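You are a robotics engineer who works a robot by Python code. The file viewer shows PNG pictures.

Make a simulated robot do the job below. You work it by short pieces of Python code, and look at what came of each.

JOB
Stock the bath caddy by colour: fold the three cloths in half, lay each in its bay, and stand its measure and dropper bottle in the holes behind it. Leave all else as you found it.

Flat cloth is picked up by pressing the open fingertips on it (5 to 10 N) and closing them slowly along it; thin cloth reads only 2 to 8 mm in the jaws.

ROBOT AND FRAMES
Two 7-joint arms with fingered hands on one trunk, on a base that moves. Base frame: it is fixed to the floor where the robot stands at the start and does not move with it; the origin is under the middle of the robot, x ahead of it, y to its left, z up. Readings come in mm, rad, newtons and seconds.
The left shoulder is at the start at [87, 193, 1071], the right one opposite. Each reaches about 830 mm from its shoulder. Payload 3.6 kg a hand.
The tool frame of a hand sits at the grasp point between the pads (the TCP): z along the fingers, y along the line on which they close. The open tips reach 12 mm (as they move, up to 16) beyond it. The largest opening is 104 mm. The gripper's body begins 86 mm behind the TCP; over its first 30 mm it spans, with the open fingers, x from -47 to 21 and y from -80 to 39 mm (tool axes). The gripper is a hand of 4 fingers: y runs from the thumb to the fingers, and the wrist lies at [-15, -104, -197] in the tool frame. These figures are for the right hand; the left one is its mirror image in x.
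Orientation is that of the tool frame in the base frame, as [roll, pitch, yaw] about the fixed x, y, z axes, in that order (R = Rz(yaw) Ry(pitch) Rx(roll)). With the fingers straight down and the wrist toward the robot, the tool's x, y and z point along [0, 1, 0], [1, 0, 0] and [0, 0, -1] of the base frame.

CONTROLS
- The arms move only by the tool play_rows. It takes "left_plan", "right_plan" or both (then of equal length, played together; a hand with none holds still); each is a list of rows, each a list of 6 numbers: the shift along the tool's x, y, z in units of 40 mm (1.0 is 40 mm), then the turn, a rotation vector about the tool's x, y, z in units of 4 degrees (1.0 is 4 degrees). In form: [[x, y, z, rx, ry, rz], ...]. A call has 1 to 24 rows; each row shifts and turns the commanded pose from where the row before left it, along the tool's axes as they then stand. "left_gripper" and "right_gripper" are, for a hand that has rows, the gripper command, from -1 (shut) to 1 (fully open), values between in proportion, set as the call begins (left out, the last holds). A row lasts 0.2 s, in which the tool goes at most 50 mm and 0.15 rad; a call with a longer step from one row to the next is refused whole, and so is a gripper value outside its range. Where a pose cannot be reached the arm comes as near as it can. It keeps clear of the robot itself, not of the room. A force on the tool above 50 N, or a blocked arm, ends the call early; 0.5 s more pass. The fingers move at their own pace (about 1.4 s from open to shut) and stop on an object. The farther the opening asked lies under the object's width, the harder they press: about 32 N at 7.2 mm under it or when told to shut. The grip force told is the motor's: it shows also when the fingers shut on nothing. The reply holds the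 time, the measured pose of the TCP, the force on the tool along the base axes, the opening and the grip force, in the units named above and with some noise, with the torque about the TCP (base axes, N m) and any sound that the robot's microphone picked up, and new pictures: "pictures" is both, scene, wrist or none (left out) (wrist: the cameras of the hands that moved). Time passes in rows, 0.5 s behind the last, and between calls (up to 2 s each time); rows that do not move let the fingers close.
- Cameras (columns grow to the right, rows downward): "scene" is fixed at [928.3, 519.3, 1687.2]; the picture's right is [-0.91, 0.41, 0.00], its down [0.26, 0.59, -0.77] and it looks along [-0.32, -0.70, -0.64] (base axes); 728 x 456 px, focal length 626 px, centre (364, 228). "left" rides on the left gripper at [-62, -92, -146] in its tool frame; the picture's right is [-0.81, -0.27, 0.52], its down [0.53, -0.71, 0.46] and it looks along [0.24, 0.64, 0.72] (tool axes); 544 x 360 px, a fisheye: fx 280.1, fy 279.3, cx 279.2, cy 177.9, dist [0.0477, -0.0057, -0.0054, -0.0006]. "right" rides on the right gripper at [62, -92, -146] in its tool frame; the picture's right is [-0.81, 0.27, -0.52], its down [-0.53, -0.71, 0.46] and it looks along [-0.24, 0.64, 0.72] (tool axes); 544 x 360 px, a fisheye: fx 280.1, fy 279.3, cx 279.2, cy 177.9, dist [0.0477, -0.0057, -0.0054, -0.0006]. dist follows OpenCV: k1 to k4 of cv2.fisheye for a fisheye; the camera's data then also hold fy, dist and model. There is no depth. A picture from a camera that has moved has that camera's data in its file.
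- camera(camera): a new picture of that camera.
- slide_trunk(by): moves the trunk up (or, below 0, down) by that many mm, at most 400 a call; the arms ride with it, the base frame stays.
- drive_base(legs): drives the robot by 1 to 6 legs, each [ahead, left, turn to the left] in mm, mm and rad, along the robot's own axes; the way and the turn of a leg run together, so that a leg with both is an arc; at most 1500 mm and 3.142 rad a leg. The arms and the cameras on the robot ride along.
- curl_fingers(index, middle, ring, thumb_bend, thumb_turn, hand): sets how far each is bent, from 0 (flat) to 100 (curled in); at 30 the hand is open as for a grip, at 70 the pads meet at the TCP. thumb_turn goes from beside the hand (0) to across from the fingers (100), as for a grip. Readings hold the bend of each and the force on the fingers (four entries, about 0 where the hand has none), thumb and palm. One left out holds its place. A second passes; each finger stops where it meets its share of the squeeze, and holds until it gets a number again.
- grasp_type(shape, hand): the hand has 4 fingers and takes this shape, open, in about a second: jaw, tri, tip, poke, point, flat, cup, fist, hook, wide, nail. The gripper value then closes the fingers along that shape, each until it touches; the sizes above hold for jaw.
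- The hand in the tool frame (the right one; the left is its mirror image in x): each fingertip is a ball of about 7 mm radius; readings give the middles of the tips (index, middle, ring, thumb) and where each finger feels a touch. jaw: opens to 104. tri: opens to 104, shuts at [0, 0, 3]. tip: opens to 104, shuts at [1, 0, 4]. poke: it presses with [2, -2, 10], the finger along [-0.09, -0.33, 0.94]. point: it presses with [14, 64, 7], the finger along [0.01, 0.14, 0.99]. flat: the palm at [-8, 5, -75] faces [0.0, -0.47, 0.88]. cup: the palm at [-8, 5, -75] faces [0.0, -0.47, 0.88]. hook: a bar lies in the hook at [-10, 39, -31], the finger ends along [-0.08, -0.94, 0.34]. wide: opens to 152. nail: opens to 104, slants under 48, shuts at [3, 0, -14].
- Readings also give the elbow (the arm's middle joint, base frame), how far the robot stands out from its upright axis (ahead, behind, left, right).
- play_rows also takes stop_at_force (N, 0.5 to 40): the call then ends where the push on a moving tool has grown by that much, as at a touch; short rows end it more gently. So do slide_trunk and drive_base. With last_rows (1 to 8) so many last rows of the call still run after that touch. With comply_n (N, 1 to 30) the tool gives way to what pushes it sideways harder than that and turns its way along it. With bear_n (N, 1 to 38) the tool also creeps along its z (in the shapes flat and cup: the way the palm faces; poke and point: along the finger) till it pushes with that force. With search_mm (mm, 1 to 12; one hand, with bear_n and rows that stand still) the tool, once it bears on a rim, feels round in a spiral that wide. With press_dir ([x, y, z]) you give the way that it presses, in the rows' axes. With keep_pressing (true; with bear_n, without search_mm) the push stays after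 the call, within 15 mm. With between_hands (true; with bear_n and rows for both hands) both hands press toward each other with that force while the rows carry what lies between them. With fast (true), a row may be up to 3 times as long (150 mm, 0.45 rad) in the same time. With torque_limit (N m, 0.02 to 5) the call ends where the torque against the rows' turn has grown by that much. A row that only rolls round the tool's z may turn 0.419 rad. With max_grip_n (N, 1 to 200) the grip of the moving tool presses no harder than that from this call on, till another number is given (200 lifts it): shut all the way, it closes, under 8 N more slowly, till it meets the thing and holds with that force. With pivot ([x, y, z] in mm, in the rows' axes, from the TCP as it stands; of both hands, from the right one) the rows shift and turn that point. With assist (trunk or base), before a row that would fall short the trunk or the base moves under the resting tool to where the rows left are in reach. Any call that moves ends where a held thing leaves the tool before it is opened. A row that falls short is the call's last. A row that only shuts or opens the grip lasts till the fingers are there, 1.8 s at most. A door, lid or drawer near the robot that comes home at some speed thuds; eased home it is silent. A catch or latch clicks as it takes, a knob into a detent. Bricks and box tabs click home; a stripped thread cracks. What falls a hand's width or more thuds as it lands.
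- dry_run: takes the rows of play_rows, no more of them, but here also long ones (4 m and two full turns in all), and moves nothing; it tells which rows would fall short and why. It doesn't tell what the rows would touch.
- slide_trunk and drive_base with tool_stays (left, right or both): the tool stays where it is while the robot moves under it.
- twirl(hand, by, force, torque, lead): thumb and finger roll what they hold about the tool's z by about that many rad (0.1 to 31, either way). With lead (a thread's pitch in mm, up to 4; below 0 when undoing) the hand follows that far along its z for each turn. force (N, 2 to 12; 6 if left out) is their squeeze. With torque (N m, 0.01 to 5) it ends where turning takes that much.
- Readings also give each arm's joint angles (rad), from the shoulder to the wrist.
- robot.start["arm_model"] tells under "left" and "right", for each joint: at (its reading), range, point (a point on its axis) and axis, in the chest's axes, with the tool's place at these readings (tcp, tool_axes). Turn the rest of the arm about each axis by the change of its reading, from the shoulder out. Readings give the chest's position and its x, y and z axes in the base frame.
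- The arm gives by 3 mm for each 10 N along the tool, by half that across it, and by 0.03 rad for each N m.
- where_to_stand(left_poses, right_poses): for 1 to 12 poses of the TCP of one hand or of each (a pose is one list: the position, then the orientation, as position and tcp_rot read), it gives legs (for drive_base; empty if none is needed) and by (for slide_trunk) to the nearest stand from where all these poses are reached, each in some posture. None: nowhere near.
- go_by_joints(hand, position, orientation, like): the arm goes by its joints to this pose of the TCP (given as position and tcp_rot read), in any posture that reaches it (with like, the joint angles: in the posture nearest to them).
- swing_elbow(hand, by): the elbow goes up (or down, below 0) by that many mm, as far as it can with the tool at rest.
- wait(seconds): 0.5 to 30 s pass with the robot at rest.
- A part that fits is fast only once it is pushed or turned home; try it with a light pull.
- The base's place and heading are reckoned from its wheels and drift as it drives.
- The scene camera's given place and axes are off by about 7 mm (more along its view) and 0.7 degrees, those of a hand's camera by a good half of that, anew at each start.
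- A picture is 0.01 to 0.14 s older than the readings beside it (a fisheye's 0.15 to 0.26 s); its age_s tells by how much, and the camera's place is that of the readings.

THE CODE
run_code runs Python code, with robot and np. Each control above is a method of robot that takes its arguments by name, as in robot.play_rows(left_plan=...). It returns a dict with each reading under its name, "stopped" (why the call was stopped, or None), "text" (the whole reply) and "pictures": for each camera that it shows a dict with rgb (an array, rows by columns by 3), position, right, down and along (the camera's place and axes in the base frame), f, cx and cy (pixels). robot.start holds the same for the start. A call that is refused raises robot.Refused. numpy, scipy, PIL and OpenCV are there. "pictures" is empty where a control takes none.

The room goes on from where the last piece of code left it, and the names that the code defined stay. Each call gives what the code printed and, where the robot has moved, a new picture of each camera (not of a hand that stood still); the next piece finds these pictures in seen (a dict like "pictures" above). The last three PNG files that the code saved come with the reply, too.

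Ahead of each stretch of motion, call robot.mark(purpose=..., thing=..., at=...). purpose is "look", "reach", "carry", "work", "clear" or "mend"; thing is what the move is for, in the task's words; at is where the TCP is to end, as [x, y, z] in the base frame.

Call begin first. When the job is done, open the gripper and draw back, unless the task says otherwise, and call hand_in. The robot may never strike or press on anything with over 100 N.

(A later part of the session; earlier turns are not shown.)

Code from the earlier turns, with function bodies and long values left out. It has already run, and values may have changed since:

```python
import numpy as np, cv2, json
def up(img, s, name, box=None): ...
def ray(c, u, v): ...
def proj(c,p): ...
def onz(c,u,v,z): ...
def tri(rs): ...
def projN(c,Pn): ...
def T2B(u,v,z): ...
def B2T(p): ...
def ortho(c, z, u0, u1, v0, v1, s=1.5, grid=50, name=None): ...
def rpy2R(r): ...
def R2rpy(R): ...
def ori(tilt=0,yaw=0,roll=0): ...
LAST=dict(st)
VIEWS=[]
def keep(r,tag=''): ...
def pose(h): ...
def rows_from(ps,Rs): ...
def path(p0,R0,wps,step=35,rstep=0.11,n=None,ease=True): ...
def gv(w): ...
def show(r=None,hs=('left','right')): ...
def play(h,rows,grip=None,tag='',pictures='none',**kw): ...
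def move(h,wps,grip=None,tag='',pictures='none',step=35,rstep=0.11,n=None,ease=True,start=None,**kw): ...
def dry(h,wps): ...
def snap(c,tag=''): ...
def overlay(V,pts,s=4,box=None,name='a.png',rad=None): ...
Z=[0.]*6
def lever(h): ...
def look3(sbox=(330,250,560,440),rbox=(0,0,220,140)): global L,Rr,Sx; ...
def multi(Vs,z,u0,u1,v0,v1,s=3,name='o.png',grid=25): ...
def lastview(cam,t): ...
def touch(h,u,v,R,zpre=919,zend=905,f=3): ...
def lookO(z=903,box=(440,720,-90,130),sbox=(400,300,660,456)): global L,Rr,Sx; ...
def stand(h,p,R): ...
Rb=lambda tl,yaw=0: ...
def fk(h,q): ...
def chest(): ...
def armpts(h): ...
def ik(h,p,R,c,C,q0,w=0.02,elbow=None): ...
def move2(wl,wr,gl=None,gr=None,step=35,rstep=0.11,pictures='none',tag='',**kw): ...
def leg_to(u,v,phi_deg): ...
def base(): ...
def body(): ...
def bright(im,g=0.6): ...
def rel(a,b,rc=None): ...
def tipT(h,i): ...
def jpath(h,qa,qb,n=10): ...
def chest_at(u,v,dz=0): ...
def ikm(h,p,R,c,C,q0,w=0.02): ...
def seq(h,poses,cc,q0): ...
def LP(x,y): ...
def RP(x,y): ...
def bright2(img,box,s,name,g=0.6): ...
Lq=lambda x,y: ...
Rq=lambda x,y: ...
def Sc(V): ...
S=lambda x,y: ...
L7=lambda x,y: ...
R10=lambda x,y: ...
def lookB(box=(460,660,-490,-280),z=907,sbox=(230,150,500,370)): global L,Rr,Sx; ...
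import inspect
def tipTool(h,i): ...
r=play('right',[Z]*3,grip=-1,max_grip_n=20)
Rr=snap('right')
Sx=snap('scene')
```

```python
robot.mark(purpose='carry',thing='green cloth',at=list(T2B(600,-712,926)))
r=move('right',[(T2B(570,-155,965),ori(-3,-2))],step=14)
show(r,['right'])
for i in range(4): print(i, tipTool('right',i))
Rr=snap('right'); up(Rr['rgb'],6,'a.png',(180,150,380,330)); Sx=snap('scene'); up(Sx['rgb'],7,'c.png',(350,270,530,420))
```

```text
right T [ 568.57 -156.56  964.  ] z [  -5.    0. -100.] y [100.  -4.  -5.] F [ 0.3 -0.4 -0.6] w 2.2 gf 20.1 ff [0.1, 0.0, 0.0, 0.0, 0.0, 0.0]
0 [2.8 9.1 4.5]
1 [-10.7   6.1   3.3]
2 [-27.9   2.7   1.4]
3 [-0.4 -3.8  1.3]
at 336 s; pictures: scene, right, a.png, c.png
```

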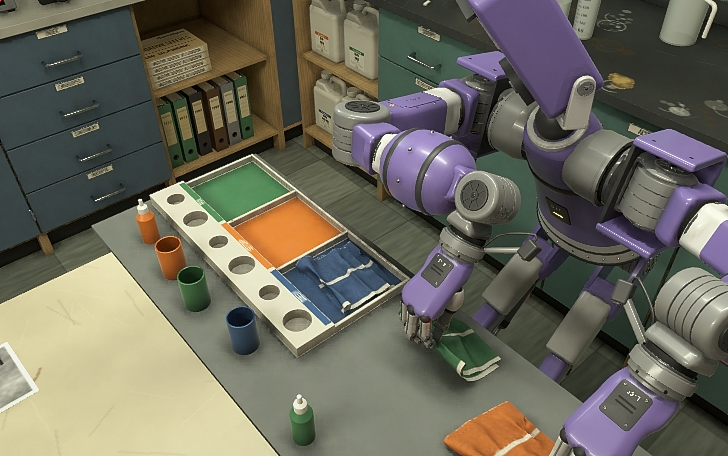

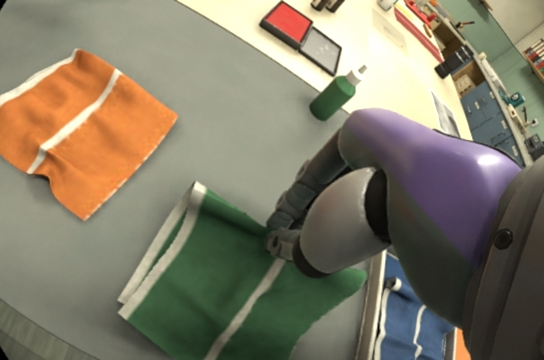

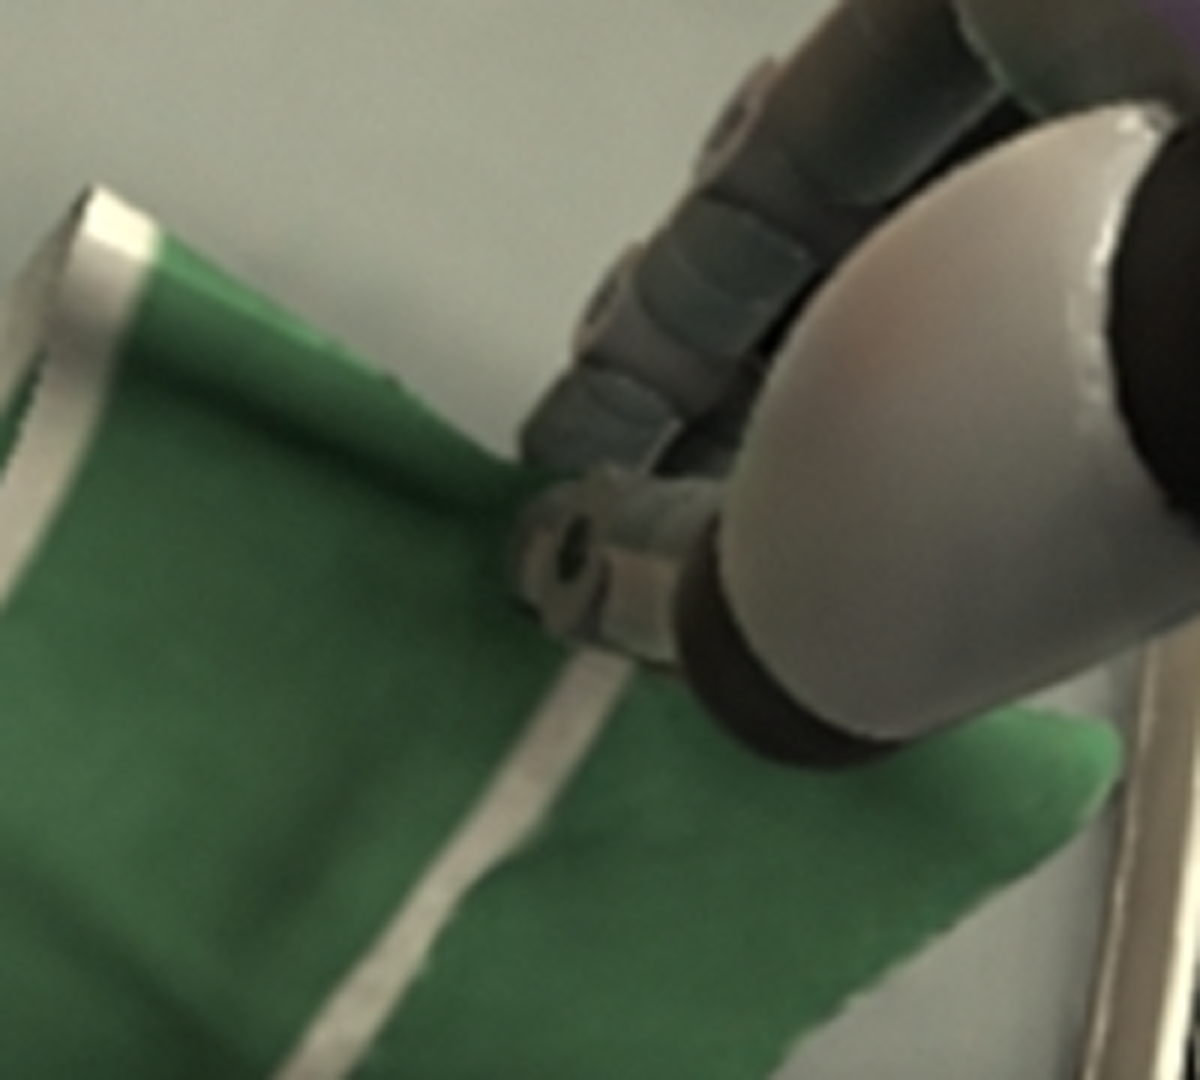

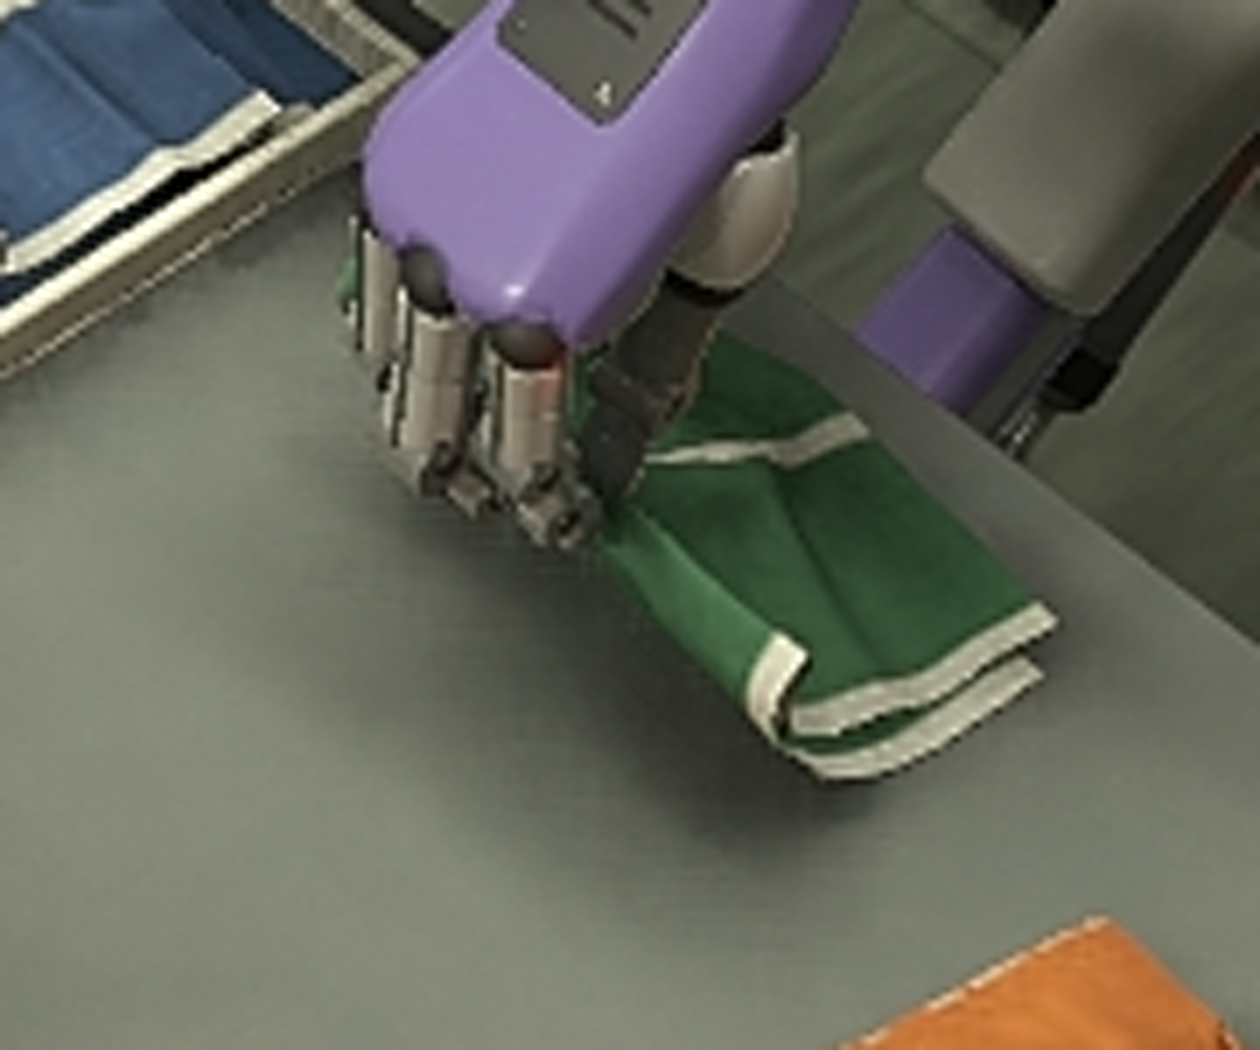

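```python
r=move('right',[(T2B(550,-157,1020),ori(-3,-2)),(T2B(545,-185,1062),ori(-2,0))],step=20)
show(r,['right'])
for i in range(4): print(i, tipTool('right',i))
Rr=snap('right'); up(Rr['rgb'],5,'a.png',(140,140,400,360)); Sx=snap('scene'); up(Sx['rgb'],7,'c.png',(370,230,550,400)); L=snap('left'); up(L['rgb'],2.5,'b.png')
```

```text
right T [ 545.95 -184.14 1064.4 ] z [  -4.   -0. -100.] y [100.   1.  -4.] F [-0.55  0.27  0.2 ] w 2.2 gf 19.9 ff [0.0, 0.0, 0.0, 0.0, 0.0, 0.1]
0 [2.8 9.1 4.5]
1 [-10.7   6.1   3.3]
2 [-27.9   2.7   1.4]
3 [-0.4 -3.8  1.3]
at 339 s; pictures: scene, right, a.png, c.png, b.png
```

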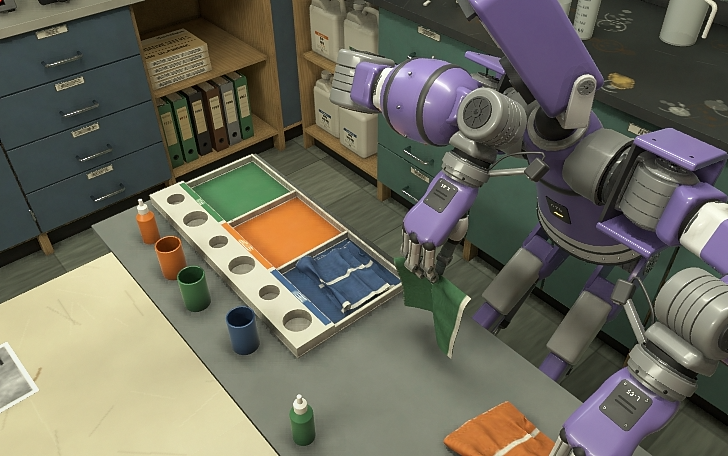

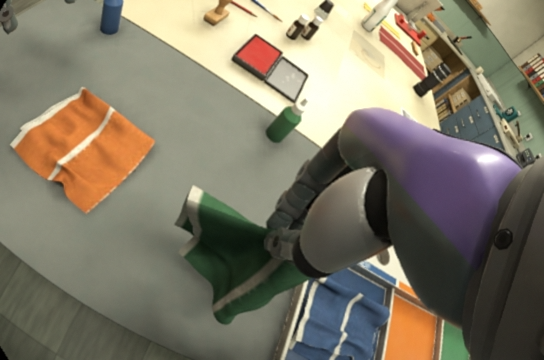

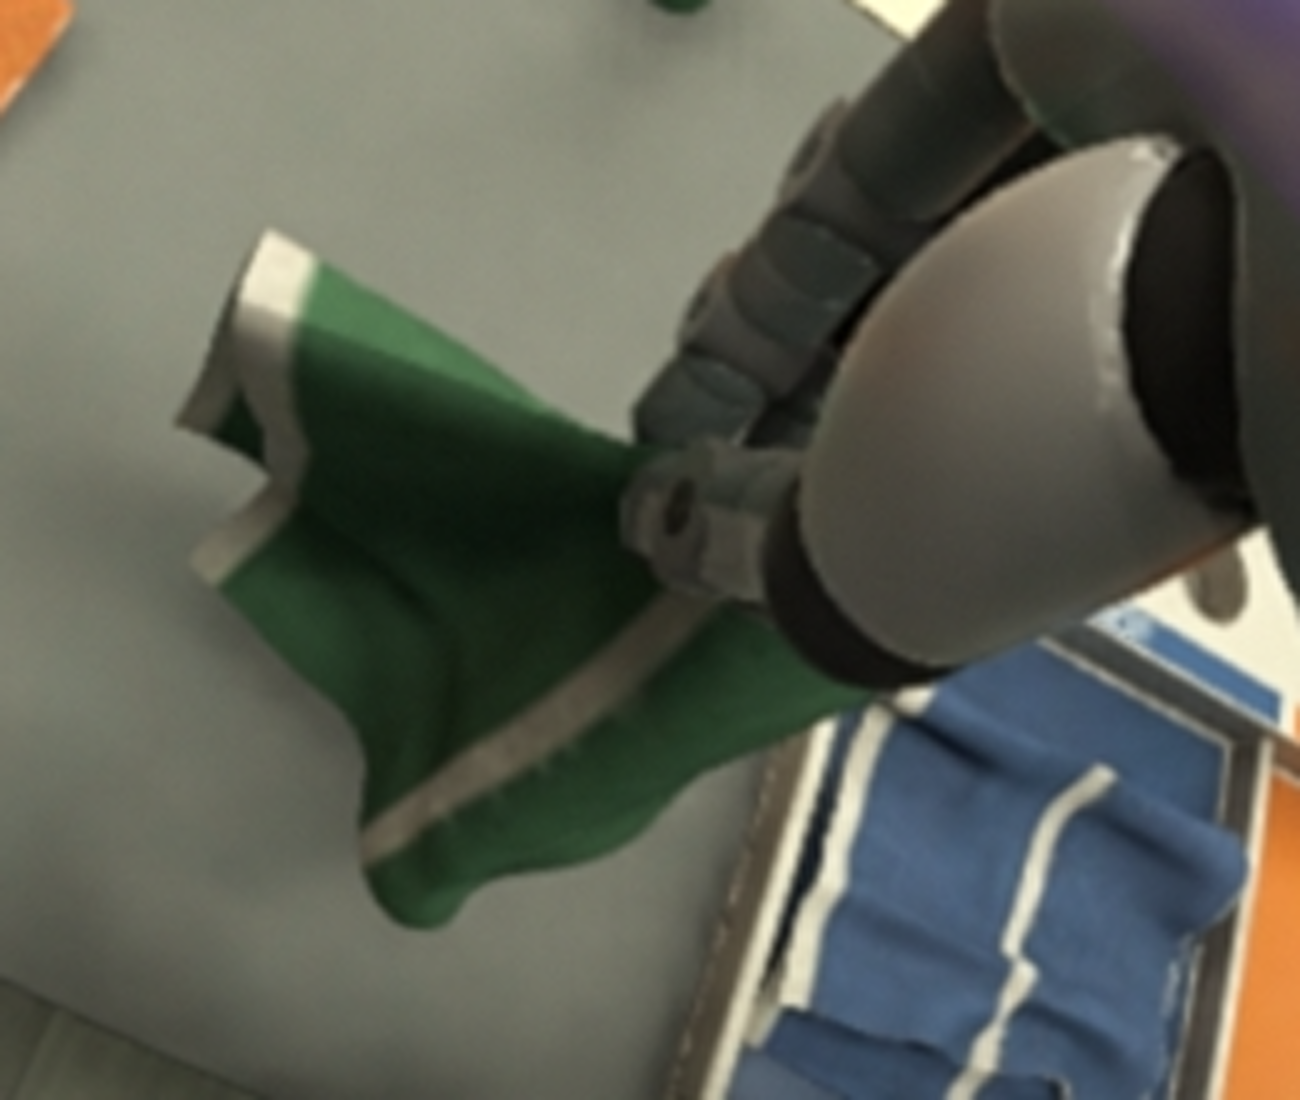

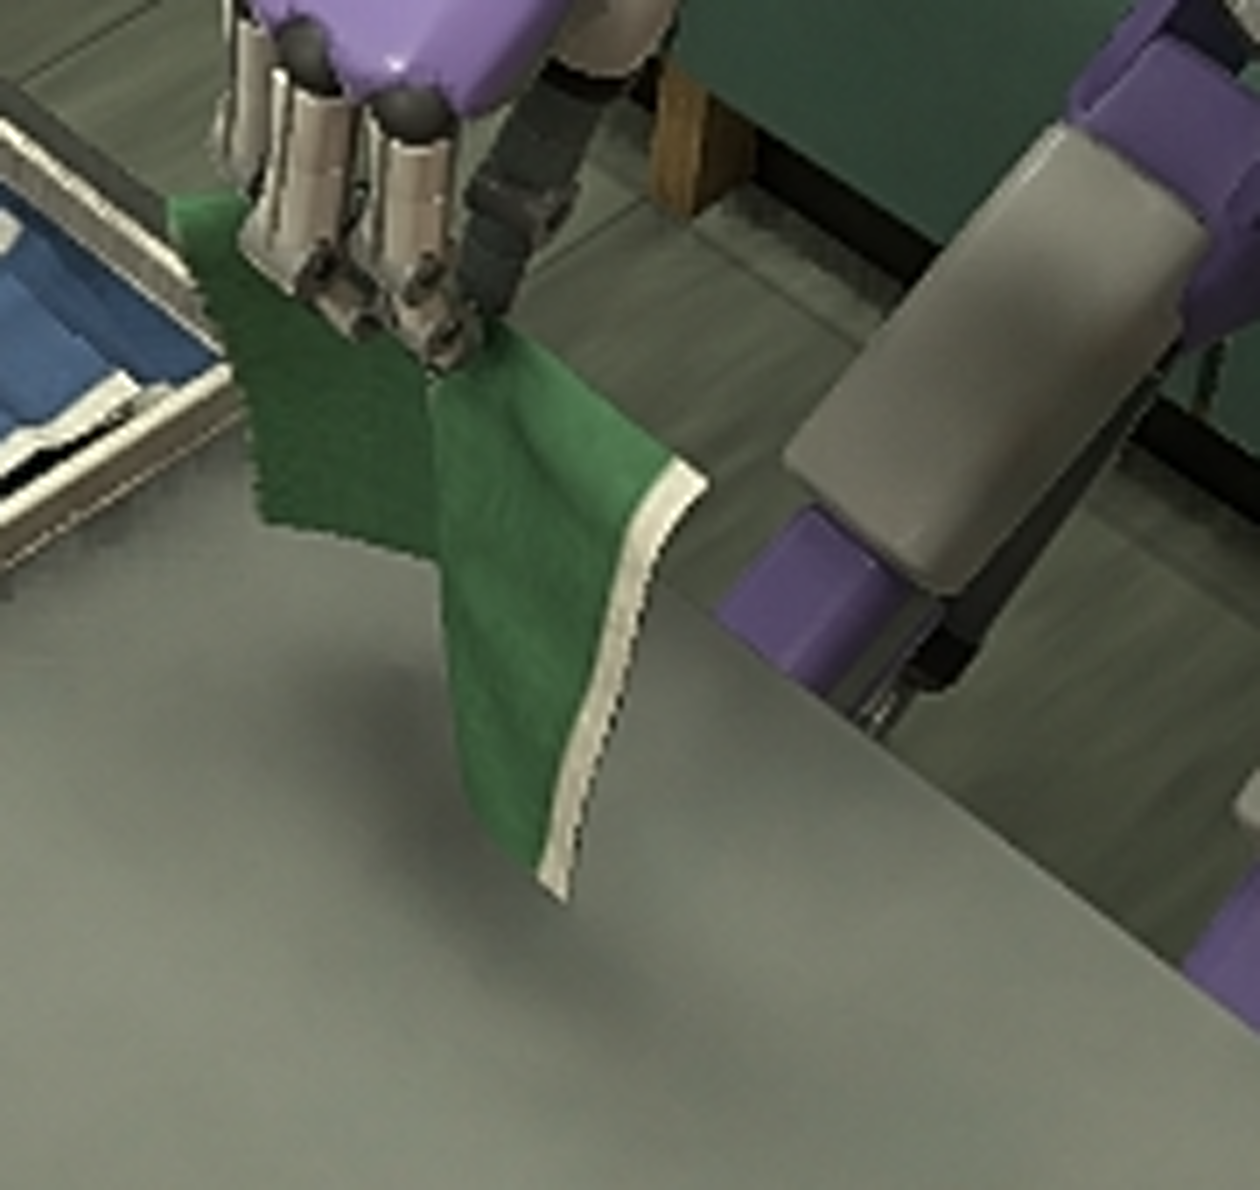

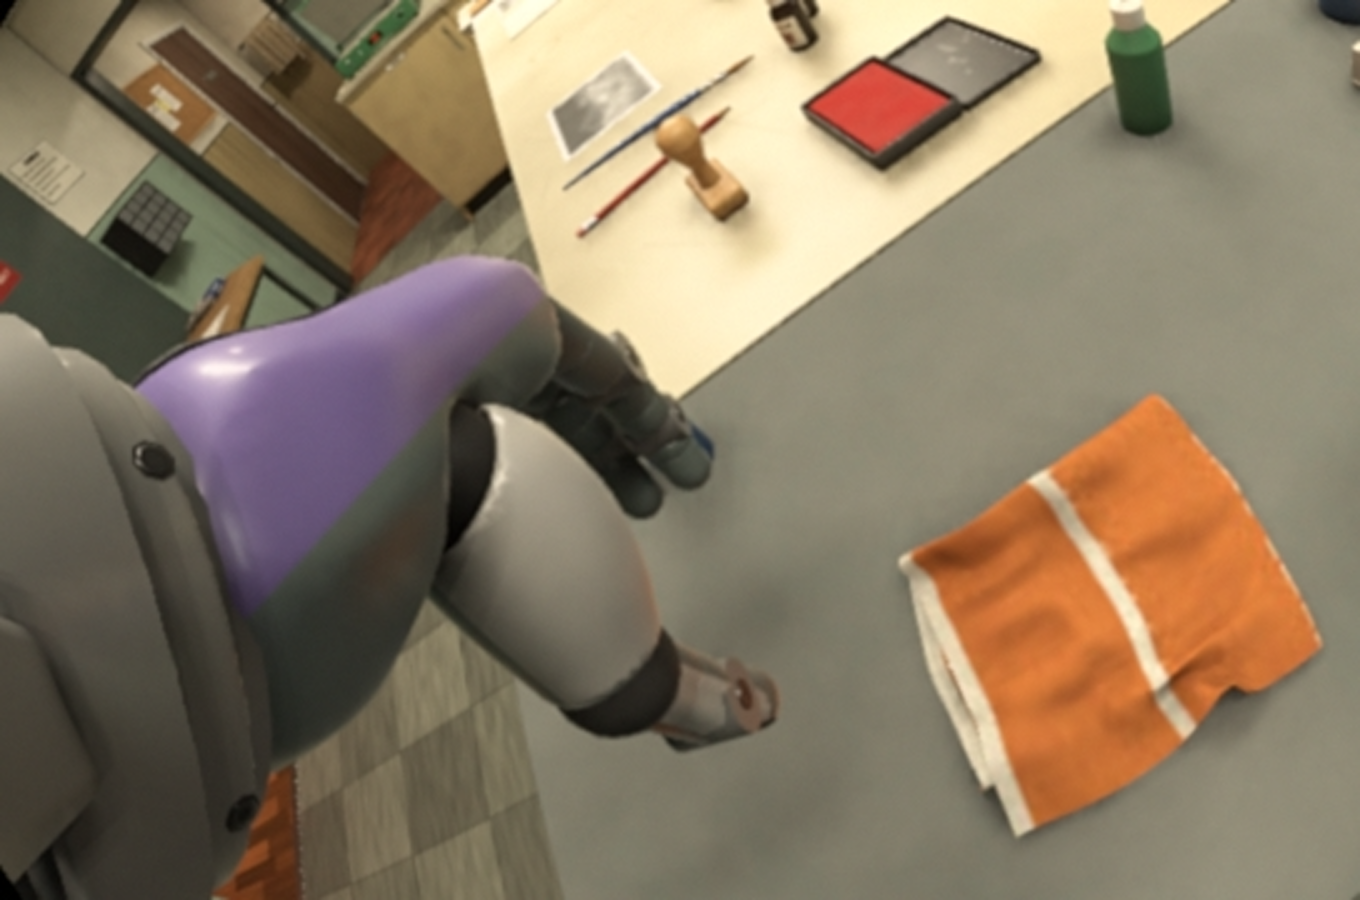

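```python
S=Sc(Sx)
p,e=tri([ray(Rr,175.6,225),ray(S,451,359)]); print('lower left corner',B2T(p),e)
p,e=tri([ray(Rr,140+270/5,140+232/5),ray(S,370+695/7,230+470/7)]); print('fold left',B2T(p),e)
for z in (950,965,980): print(z,'lower right',B2T(onz(S,407.4,304.3,z)),'upper left',B2T(onz(Rr,178.4,252.4,z)),'upper mid',B2T(onz(Rr,140+368/5,140+850/5,z)))
print(type(VIEWS), len(VIEWS)); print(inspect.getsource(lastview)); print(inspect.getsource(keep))
```

```text
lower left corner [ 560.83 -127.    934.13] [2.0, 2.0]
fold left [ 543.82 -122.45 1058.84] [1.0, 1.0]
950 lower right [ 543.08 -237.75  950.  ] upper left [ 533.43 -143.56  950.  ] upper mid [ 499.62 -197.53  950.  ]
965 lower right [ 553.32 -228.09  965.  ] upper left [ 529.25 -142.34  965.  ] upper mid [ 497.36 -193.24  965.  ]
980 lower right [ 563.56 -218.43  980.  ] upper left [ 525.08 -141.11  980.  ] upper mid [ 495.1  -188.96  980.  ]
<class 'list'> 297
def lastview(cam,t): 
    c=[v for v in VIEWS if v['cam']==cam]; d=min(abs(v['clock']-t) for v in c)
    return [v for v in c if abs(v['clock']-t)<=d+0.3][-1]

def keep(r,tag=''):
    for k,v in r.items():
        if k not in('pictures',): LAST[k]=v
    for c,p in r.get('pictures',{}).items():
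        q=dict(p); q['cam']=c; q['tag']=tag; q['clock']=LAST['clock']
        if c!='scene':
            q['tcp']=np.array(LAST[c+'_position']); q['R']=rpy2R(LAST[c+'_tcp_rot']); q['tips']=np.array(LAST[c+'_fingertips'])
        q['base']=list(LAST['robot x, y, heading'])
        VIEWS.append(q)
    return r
at 339 s; pictures: none, as the robot has not moved
```

```python
Vc=lastview('right',323); print(Vc['clock'],B2T(Vc['tcp']))
multi([Vc,S],920,440,740,-830,-440,s=2.4)
```

```text
322.4 [ 545.95 -667.18 1059.1 ]
at 339 s; pictures: o.png
```

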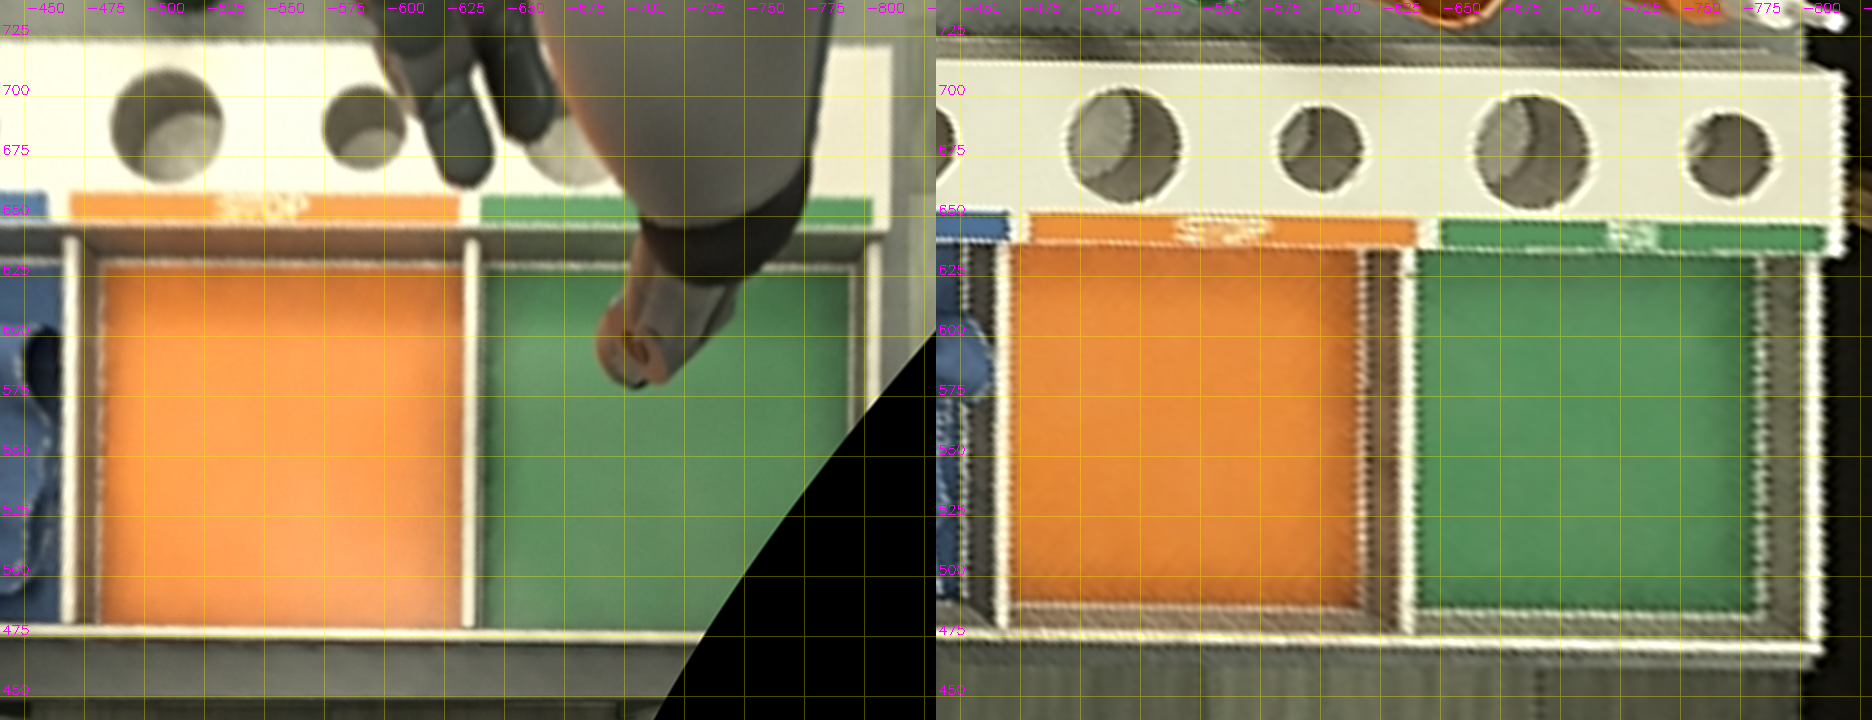

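```python
for z in (1045,1055,1062): print(z,'fold right',B2T(onz(S,370+175/7,230+208/7,z)))
cc=chest()
q=seq('right',[('a',T2B(535,-330,1075),ori(-2,0)),('b',T2B(495,-560,1072),ori(-2,2)),('p0',T2B(453,-718,1058),ori(-3,3)),('p0b',T2B(455,-718,1030),ori(-4,3)),('p1',T2B(492,-718,1019),ori(-10,2)),('p2',T2B(566,-718,962),ori(-22,0)),('p3',T2B(597,-718,927),ori(-26,0))],cc,LAST['right_joint angles'])
print(dry('right',[(T2B(535,-330,1075),ori(-2,0)),(T2B(495,-560,1072),ori(-2,2)),(T2B(453,-718,1058),ori(-3,3)),(T2B(455,-718,1030),ori(-4,3)),(T2B(566,-718,962),ori(-22,0)),(T2B(597,-718,927),ori(-26,0))]))
```

```text
1045 fold right [ 558.73 -254.43 1045.  ]
1055 fold right [ 566.32 -246.78 1055.  ]
1062 fold right [ 571.64 -241.42 1062.  ]
a          [2.64, 0.62, -1.39, 2.0, 1.51, -1.7, 1.36] err 0.0 el [ 384. -618. 1196.] min margin 0.31 j6
b          [2.52, 1.33, -1.19, 2.12, 1.6, -1.68, 0.73] err 0.0 el [ 233. -754. 1113.] min margin 0.32 j6
p0         [1.73, 1.75, -0.55, 1.88, 1.76, -1.51, 0.15] err 0.0 el [ 115. -765. 1109.] min margin 0.50 j6
p0b        [1.72, 1.8, -0.65, 1.92, 1.76, -1.41, 0.14] err 0.0 el [ 104. -763. 1113.] min margin 0.59 j4
p1         [2.47, 1.54, -1.34, 1.77, 1.6, -1.63, 0.18] err 0.0 el [ 176. -768. 1086.] min margin 0.38 j6
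p2         [2.49, 1.24, -1.62, 1.4, 1.59, -1.58, 0.14] err 0.0 el [ 264. -744. 1107.] min margin 0.43 j6
p3         [2.46, 1.11, -1.74, 1.2, 1.64, -1.51, 0.07] err 0.0 el [ 303. -725. 1111.] min margin 0.50 j6
every row is in reach
right fingertips at the last pose, as now bent (base frame): [[781.0, -513.0, 917.0], [783.0, -527.0, 920.0], [785.0, -544.0, 923.0], [772.0, -519.0, 926.0]]
at 339 s; pictures: scene
```

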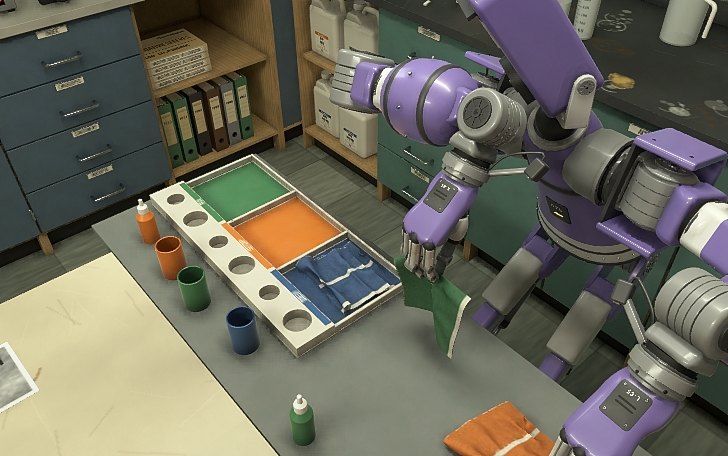

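```python
r=move('right',[(T2B(535,-330,1076),ori(-2,0)),(T2B(505,-560,1074),ori(-2,1)),(T2B(462,-718,1064),ori(-3,1))],step=30)
show(r,['right'])
for i in range(4): print(i, tipTool('right',i))
def lookG():
    global Rr,Sx
    Rr=snap('right'); up(Rr['rgb'],2.5,'a.png'); Sx=snap('scene'); up(Sx['rgb'],7,'c.png',(170,70,350,240))
lookG()
```

```text
right T [ 460.25 -716.97 1060.9 ] z [  -5.    0. -100.] y [100.   1.  -5.] F [ 1.15 -0.34  0.4 ] w 2.0 gf 20.7 ff [0.0, 0.0, 0.1, 0.1, 0.1, 0.0]
0 [2.8 9.1 4.5]
1 [-10.7   6.1   3.3]
2 [-27.9   2.7   1.4]
3 [-0.4 -3.8  1.3]
at 345 s; pictures: scene, right, a.png, c.png
```

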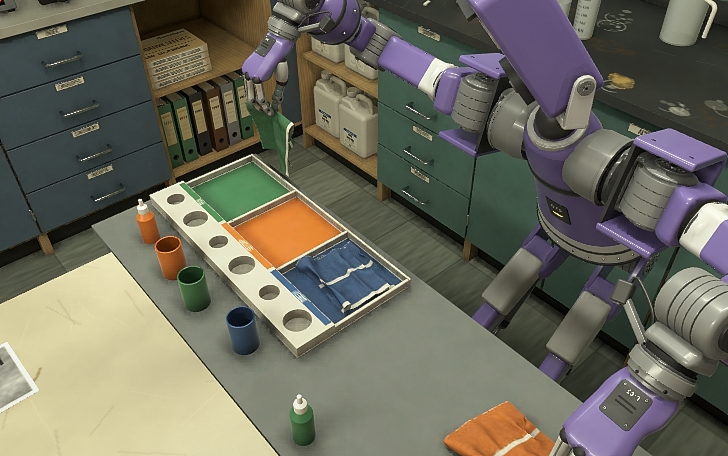

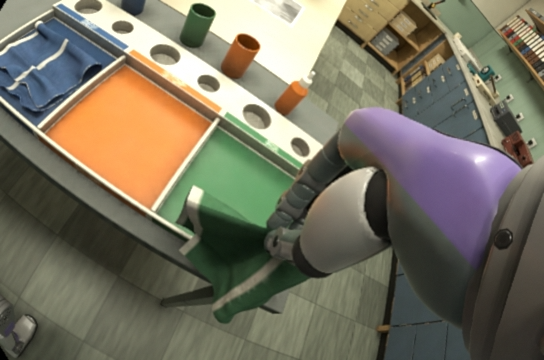

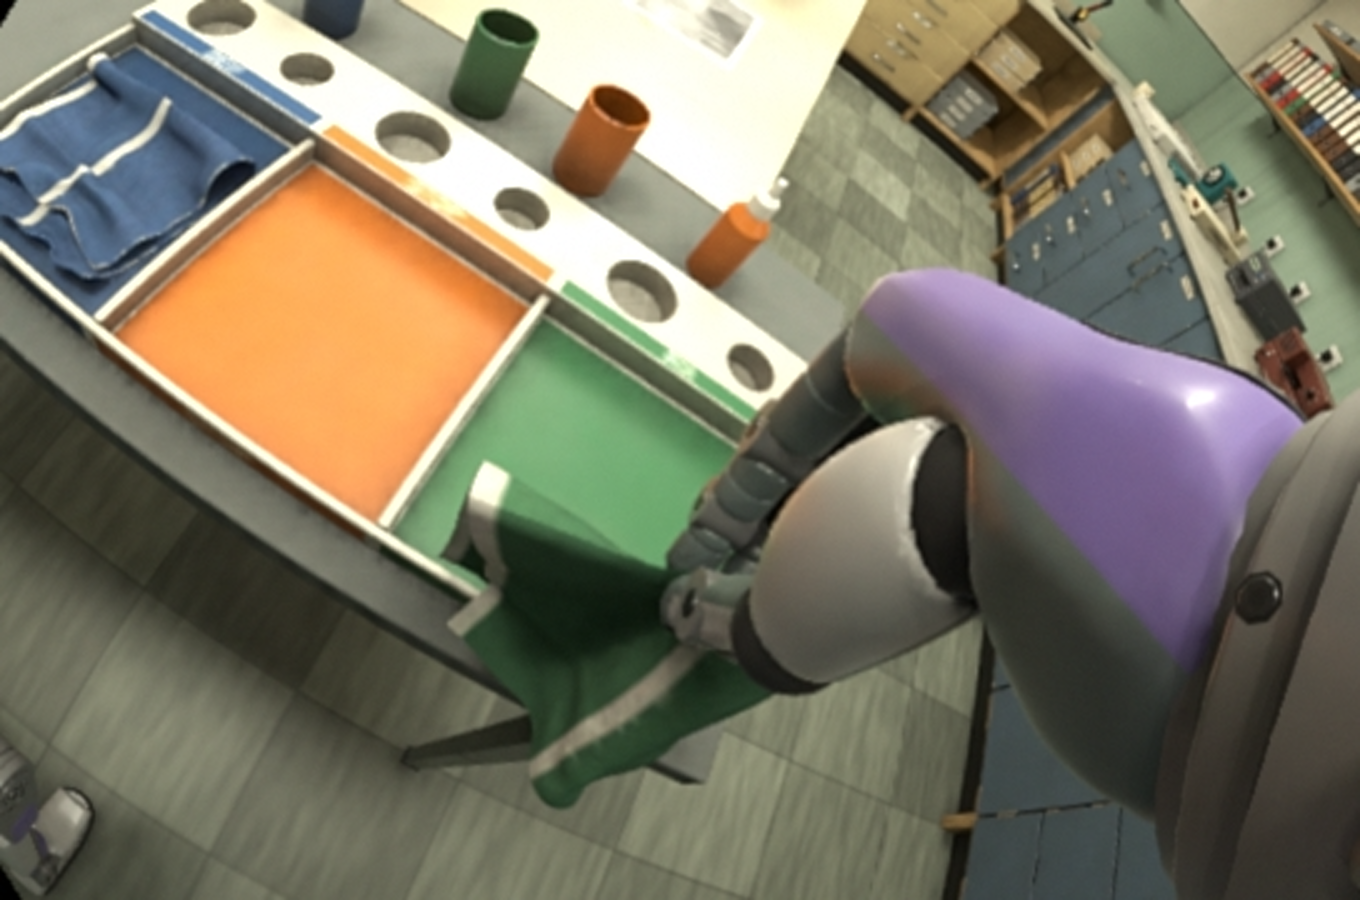

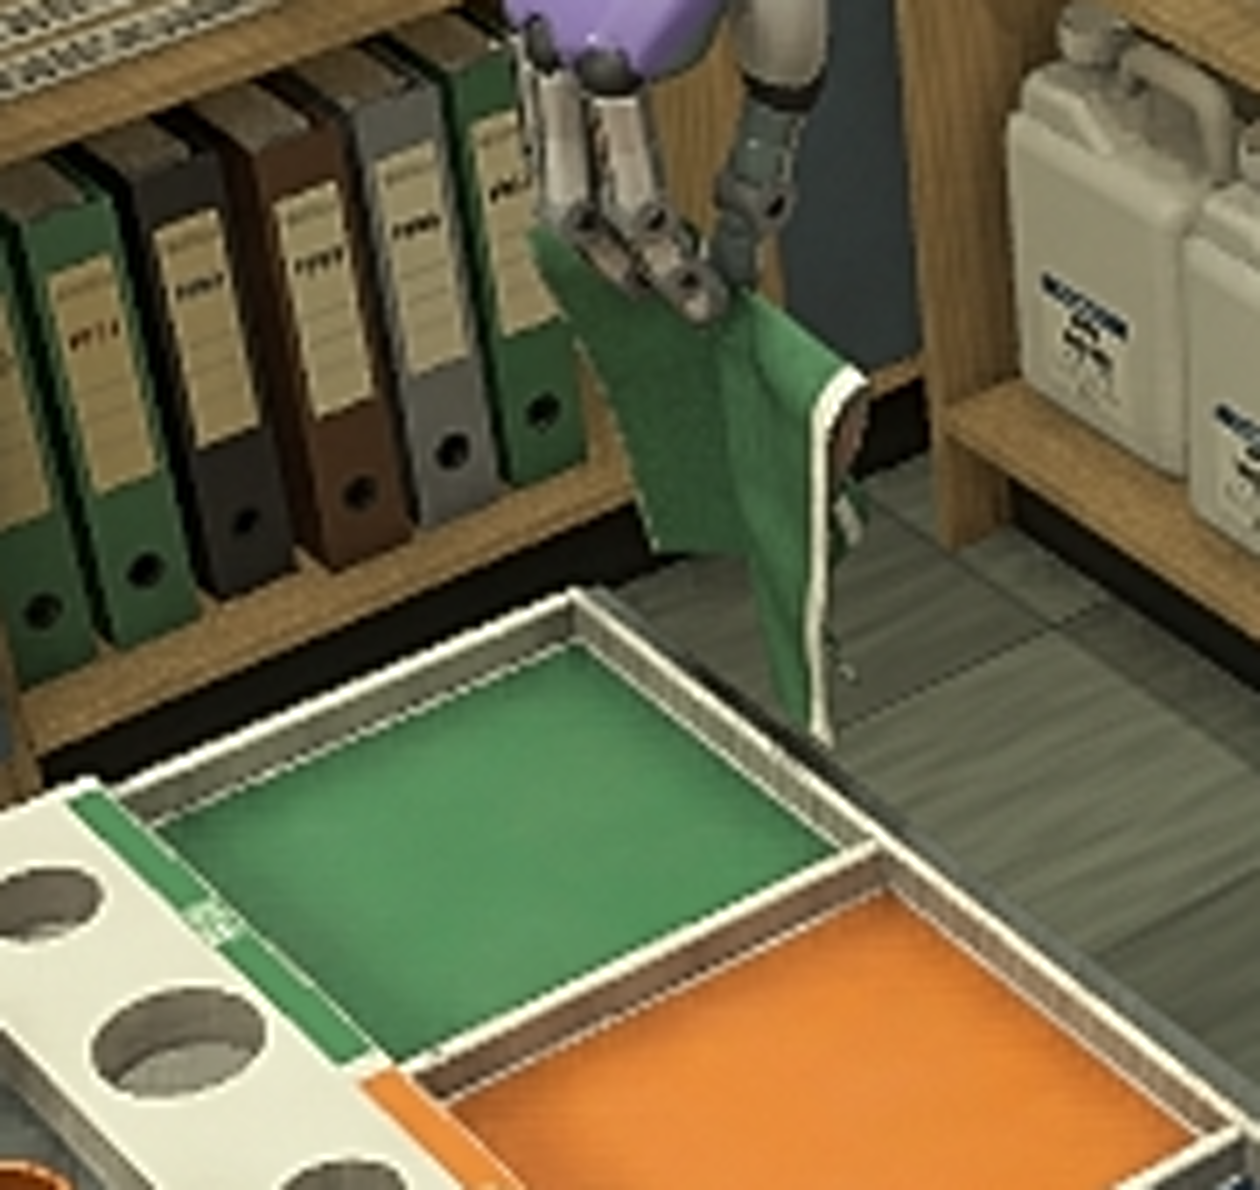

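```python
S=Sc(Sx)
print('upper left',[ (B2T(p),e) for p,e in [tri([ray(Rr,181,251),ray(S,291.1,166.9)])]])
print('lower left',[ (B2T(p),e) for p,e in [tri([ray(Rr,442/2.5,556/2.5),ray(S,170+826/7,70+745/7)])]])
r=move('right',[(T2B(449,-718,1050),ori(-4,1)),(T2B(452,-718,1031),ori(-5,1)),(T2B(492,-718,1017),ori(-11,1)),(T2B(528,-718,997),ori(-17,1))],step=13)
show(r,['right'])
lookG()
```

```text
upper left [(array([ 450.68, -679.7 ,  944.04]), [1.8, 1.8])]
lower left [(array([ 473.81, -661.49,  940.64]), [0.3, 0.3])]
right T [ 526.95 -717.97  997.7 ] z [-29.  -1. -96.] y [ 96.   2. -29.] F [ 0.47  0.17 -0.2 ] w 2.0 gf 20.4 ff [0.0, 0.0, 0.0, 0.0, 0.0, 0.0]
at 348 s; pictures: scene, right, a.png, c.png
```

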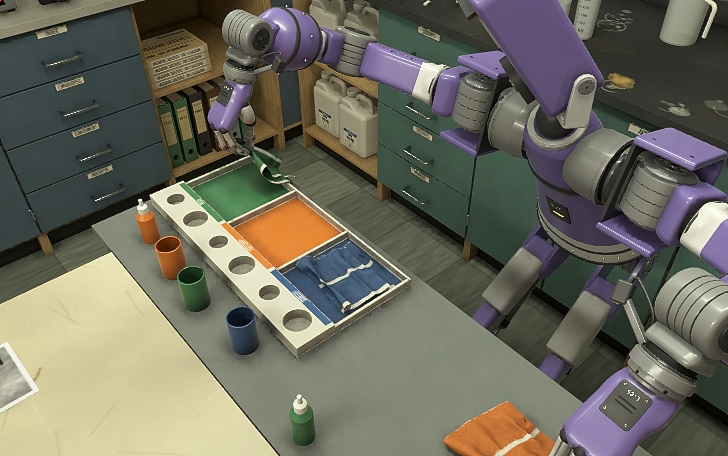

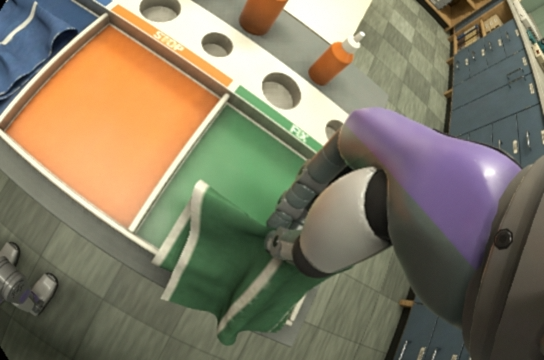

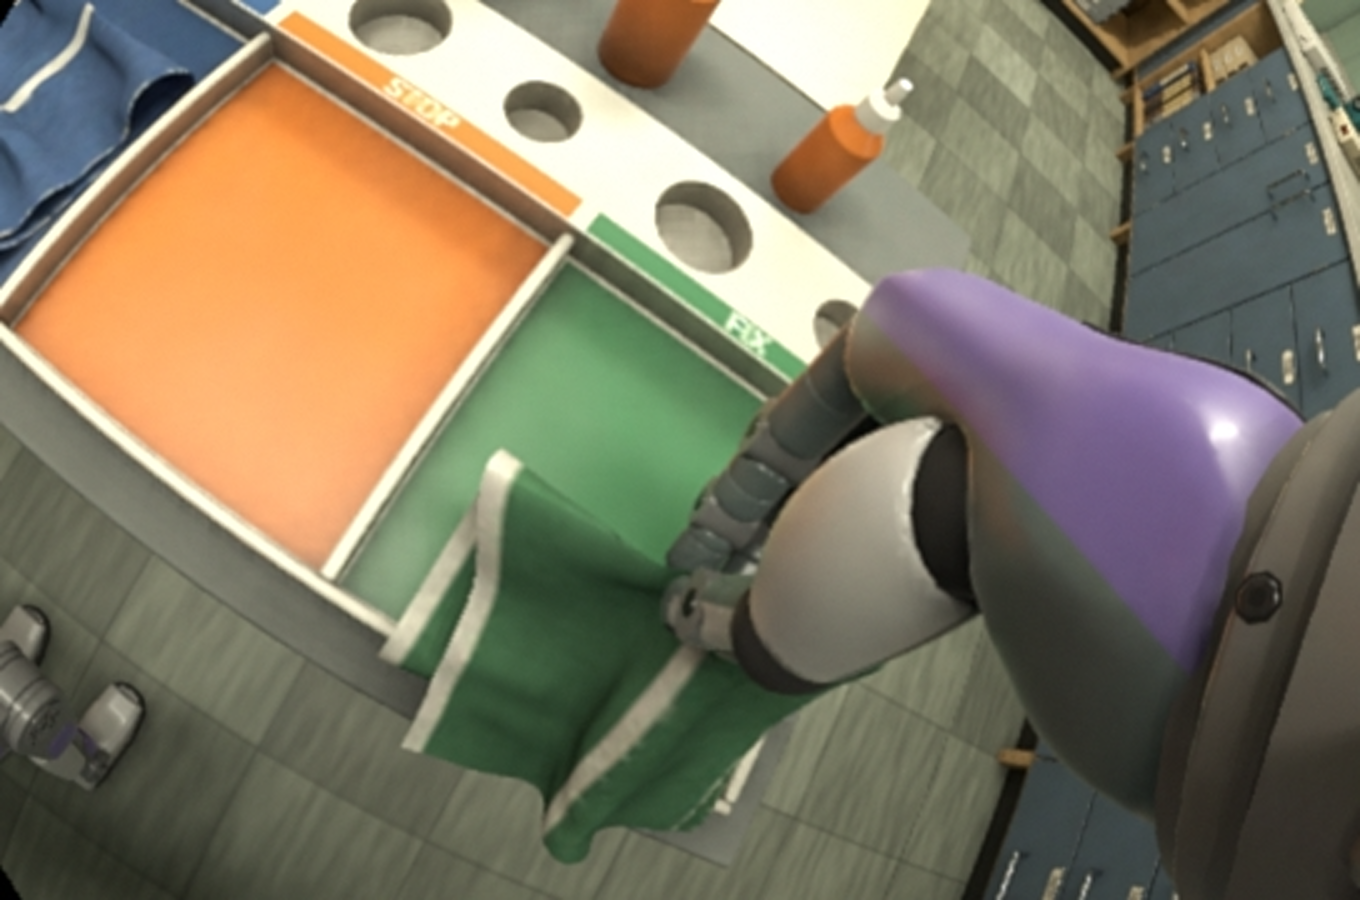

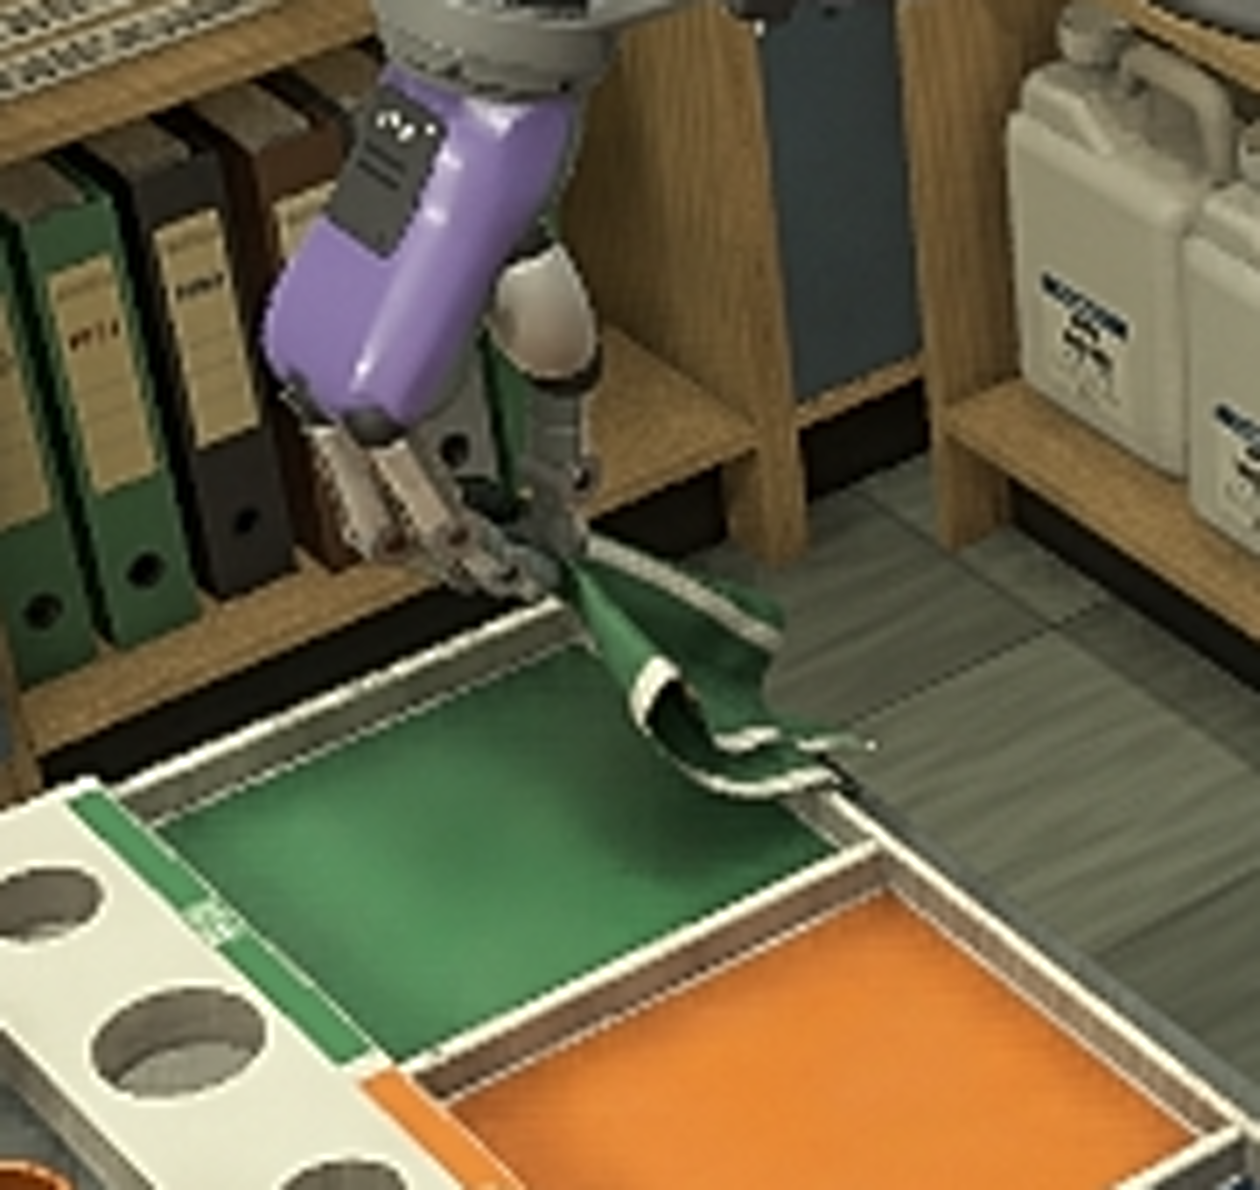

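```python
r=move('right',[(T2B(562,-718,964),ori(-22,0)),(T2B(584,-718,944),ori(-24,0)),(T2B(600,-718,931),ori(-24,0))],step=13)
show(r,['right'])
for i in range(4): print(i, tipT('right',i))
lookG(); multi([Rr,Sc(Sx)],907,450,670,-825,-615,s=3.5)
```

```text
right T [ 600.26 -717.07  931.5 ] z [-40.   0. -91.] y [ 91.  -0. -40.] F [-0.65  0.61  0.  ] w 2.0 gf 19.8 ff [0.0, 0.1, 0.0, 0.0, 0.0, 0.0]
0 [ 606.77 -714.28  923.71]
1 [ 604.5  -727.77  926.02]
2 [ 602.15 -744.97  929.13]
3 [ 596.26 -717.47  931.84]
at 350 s; pictures: scene, right, a.png, c.png, o.png
```

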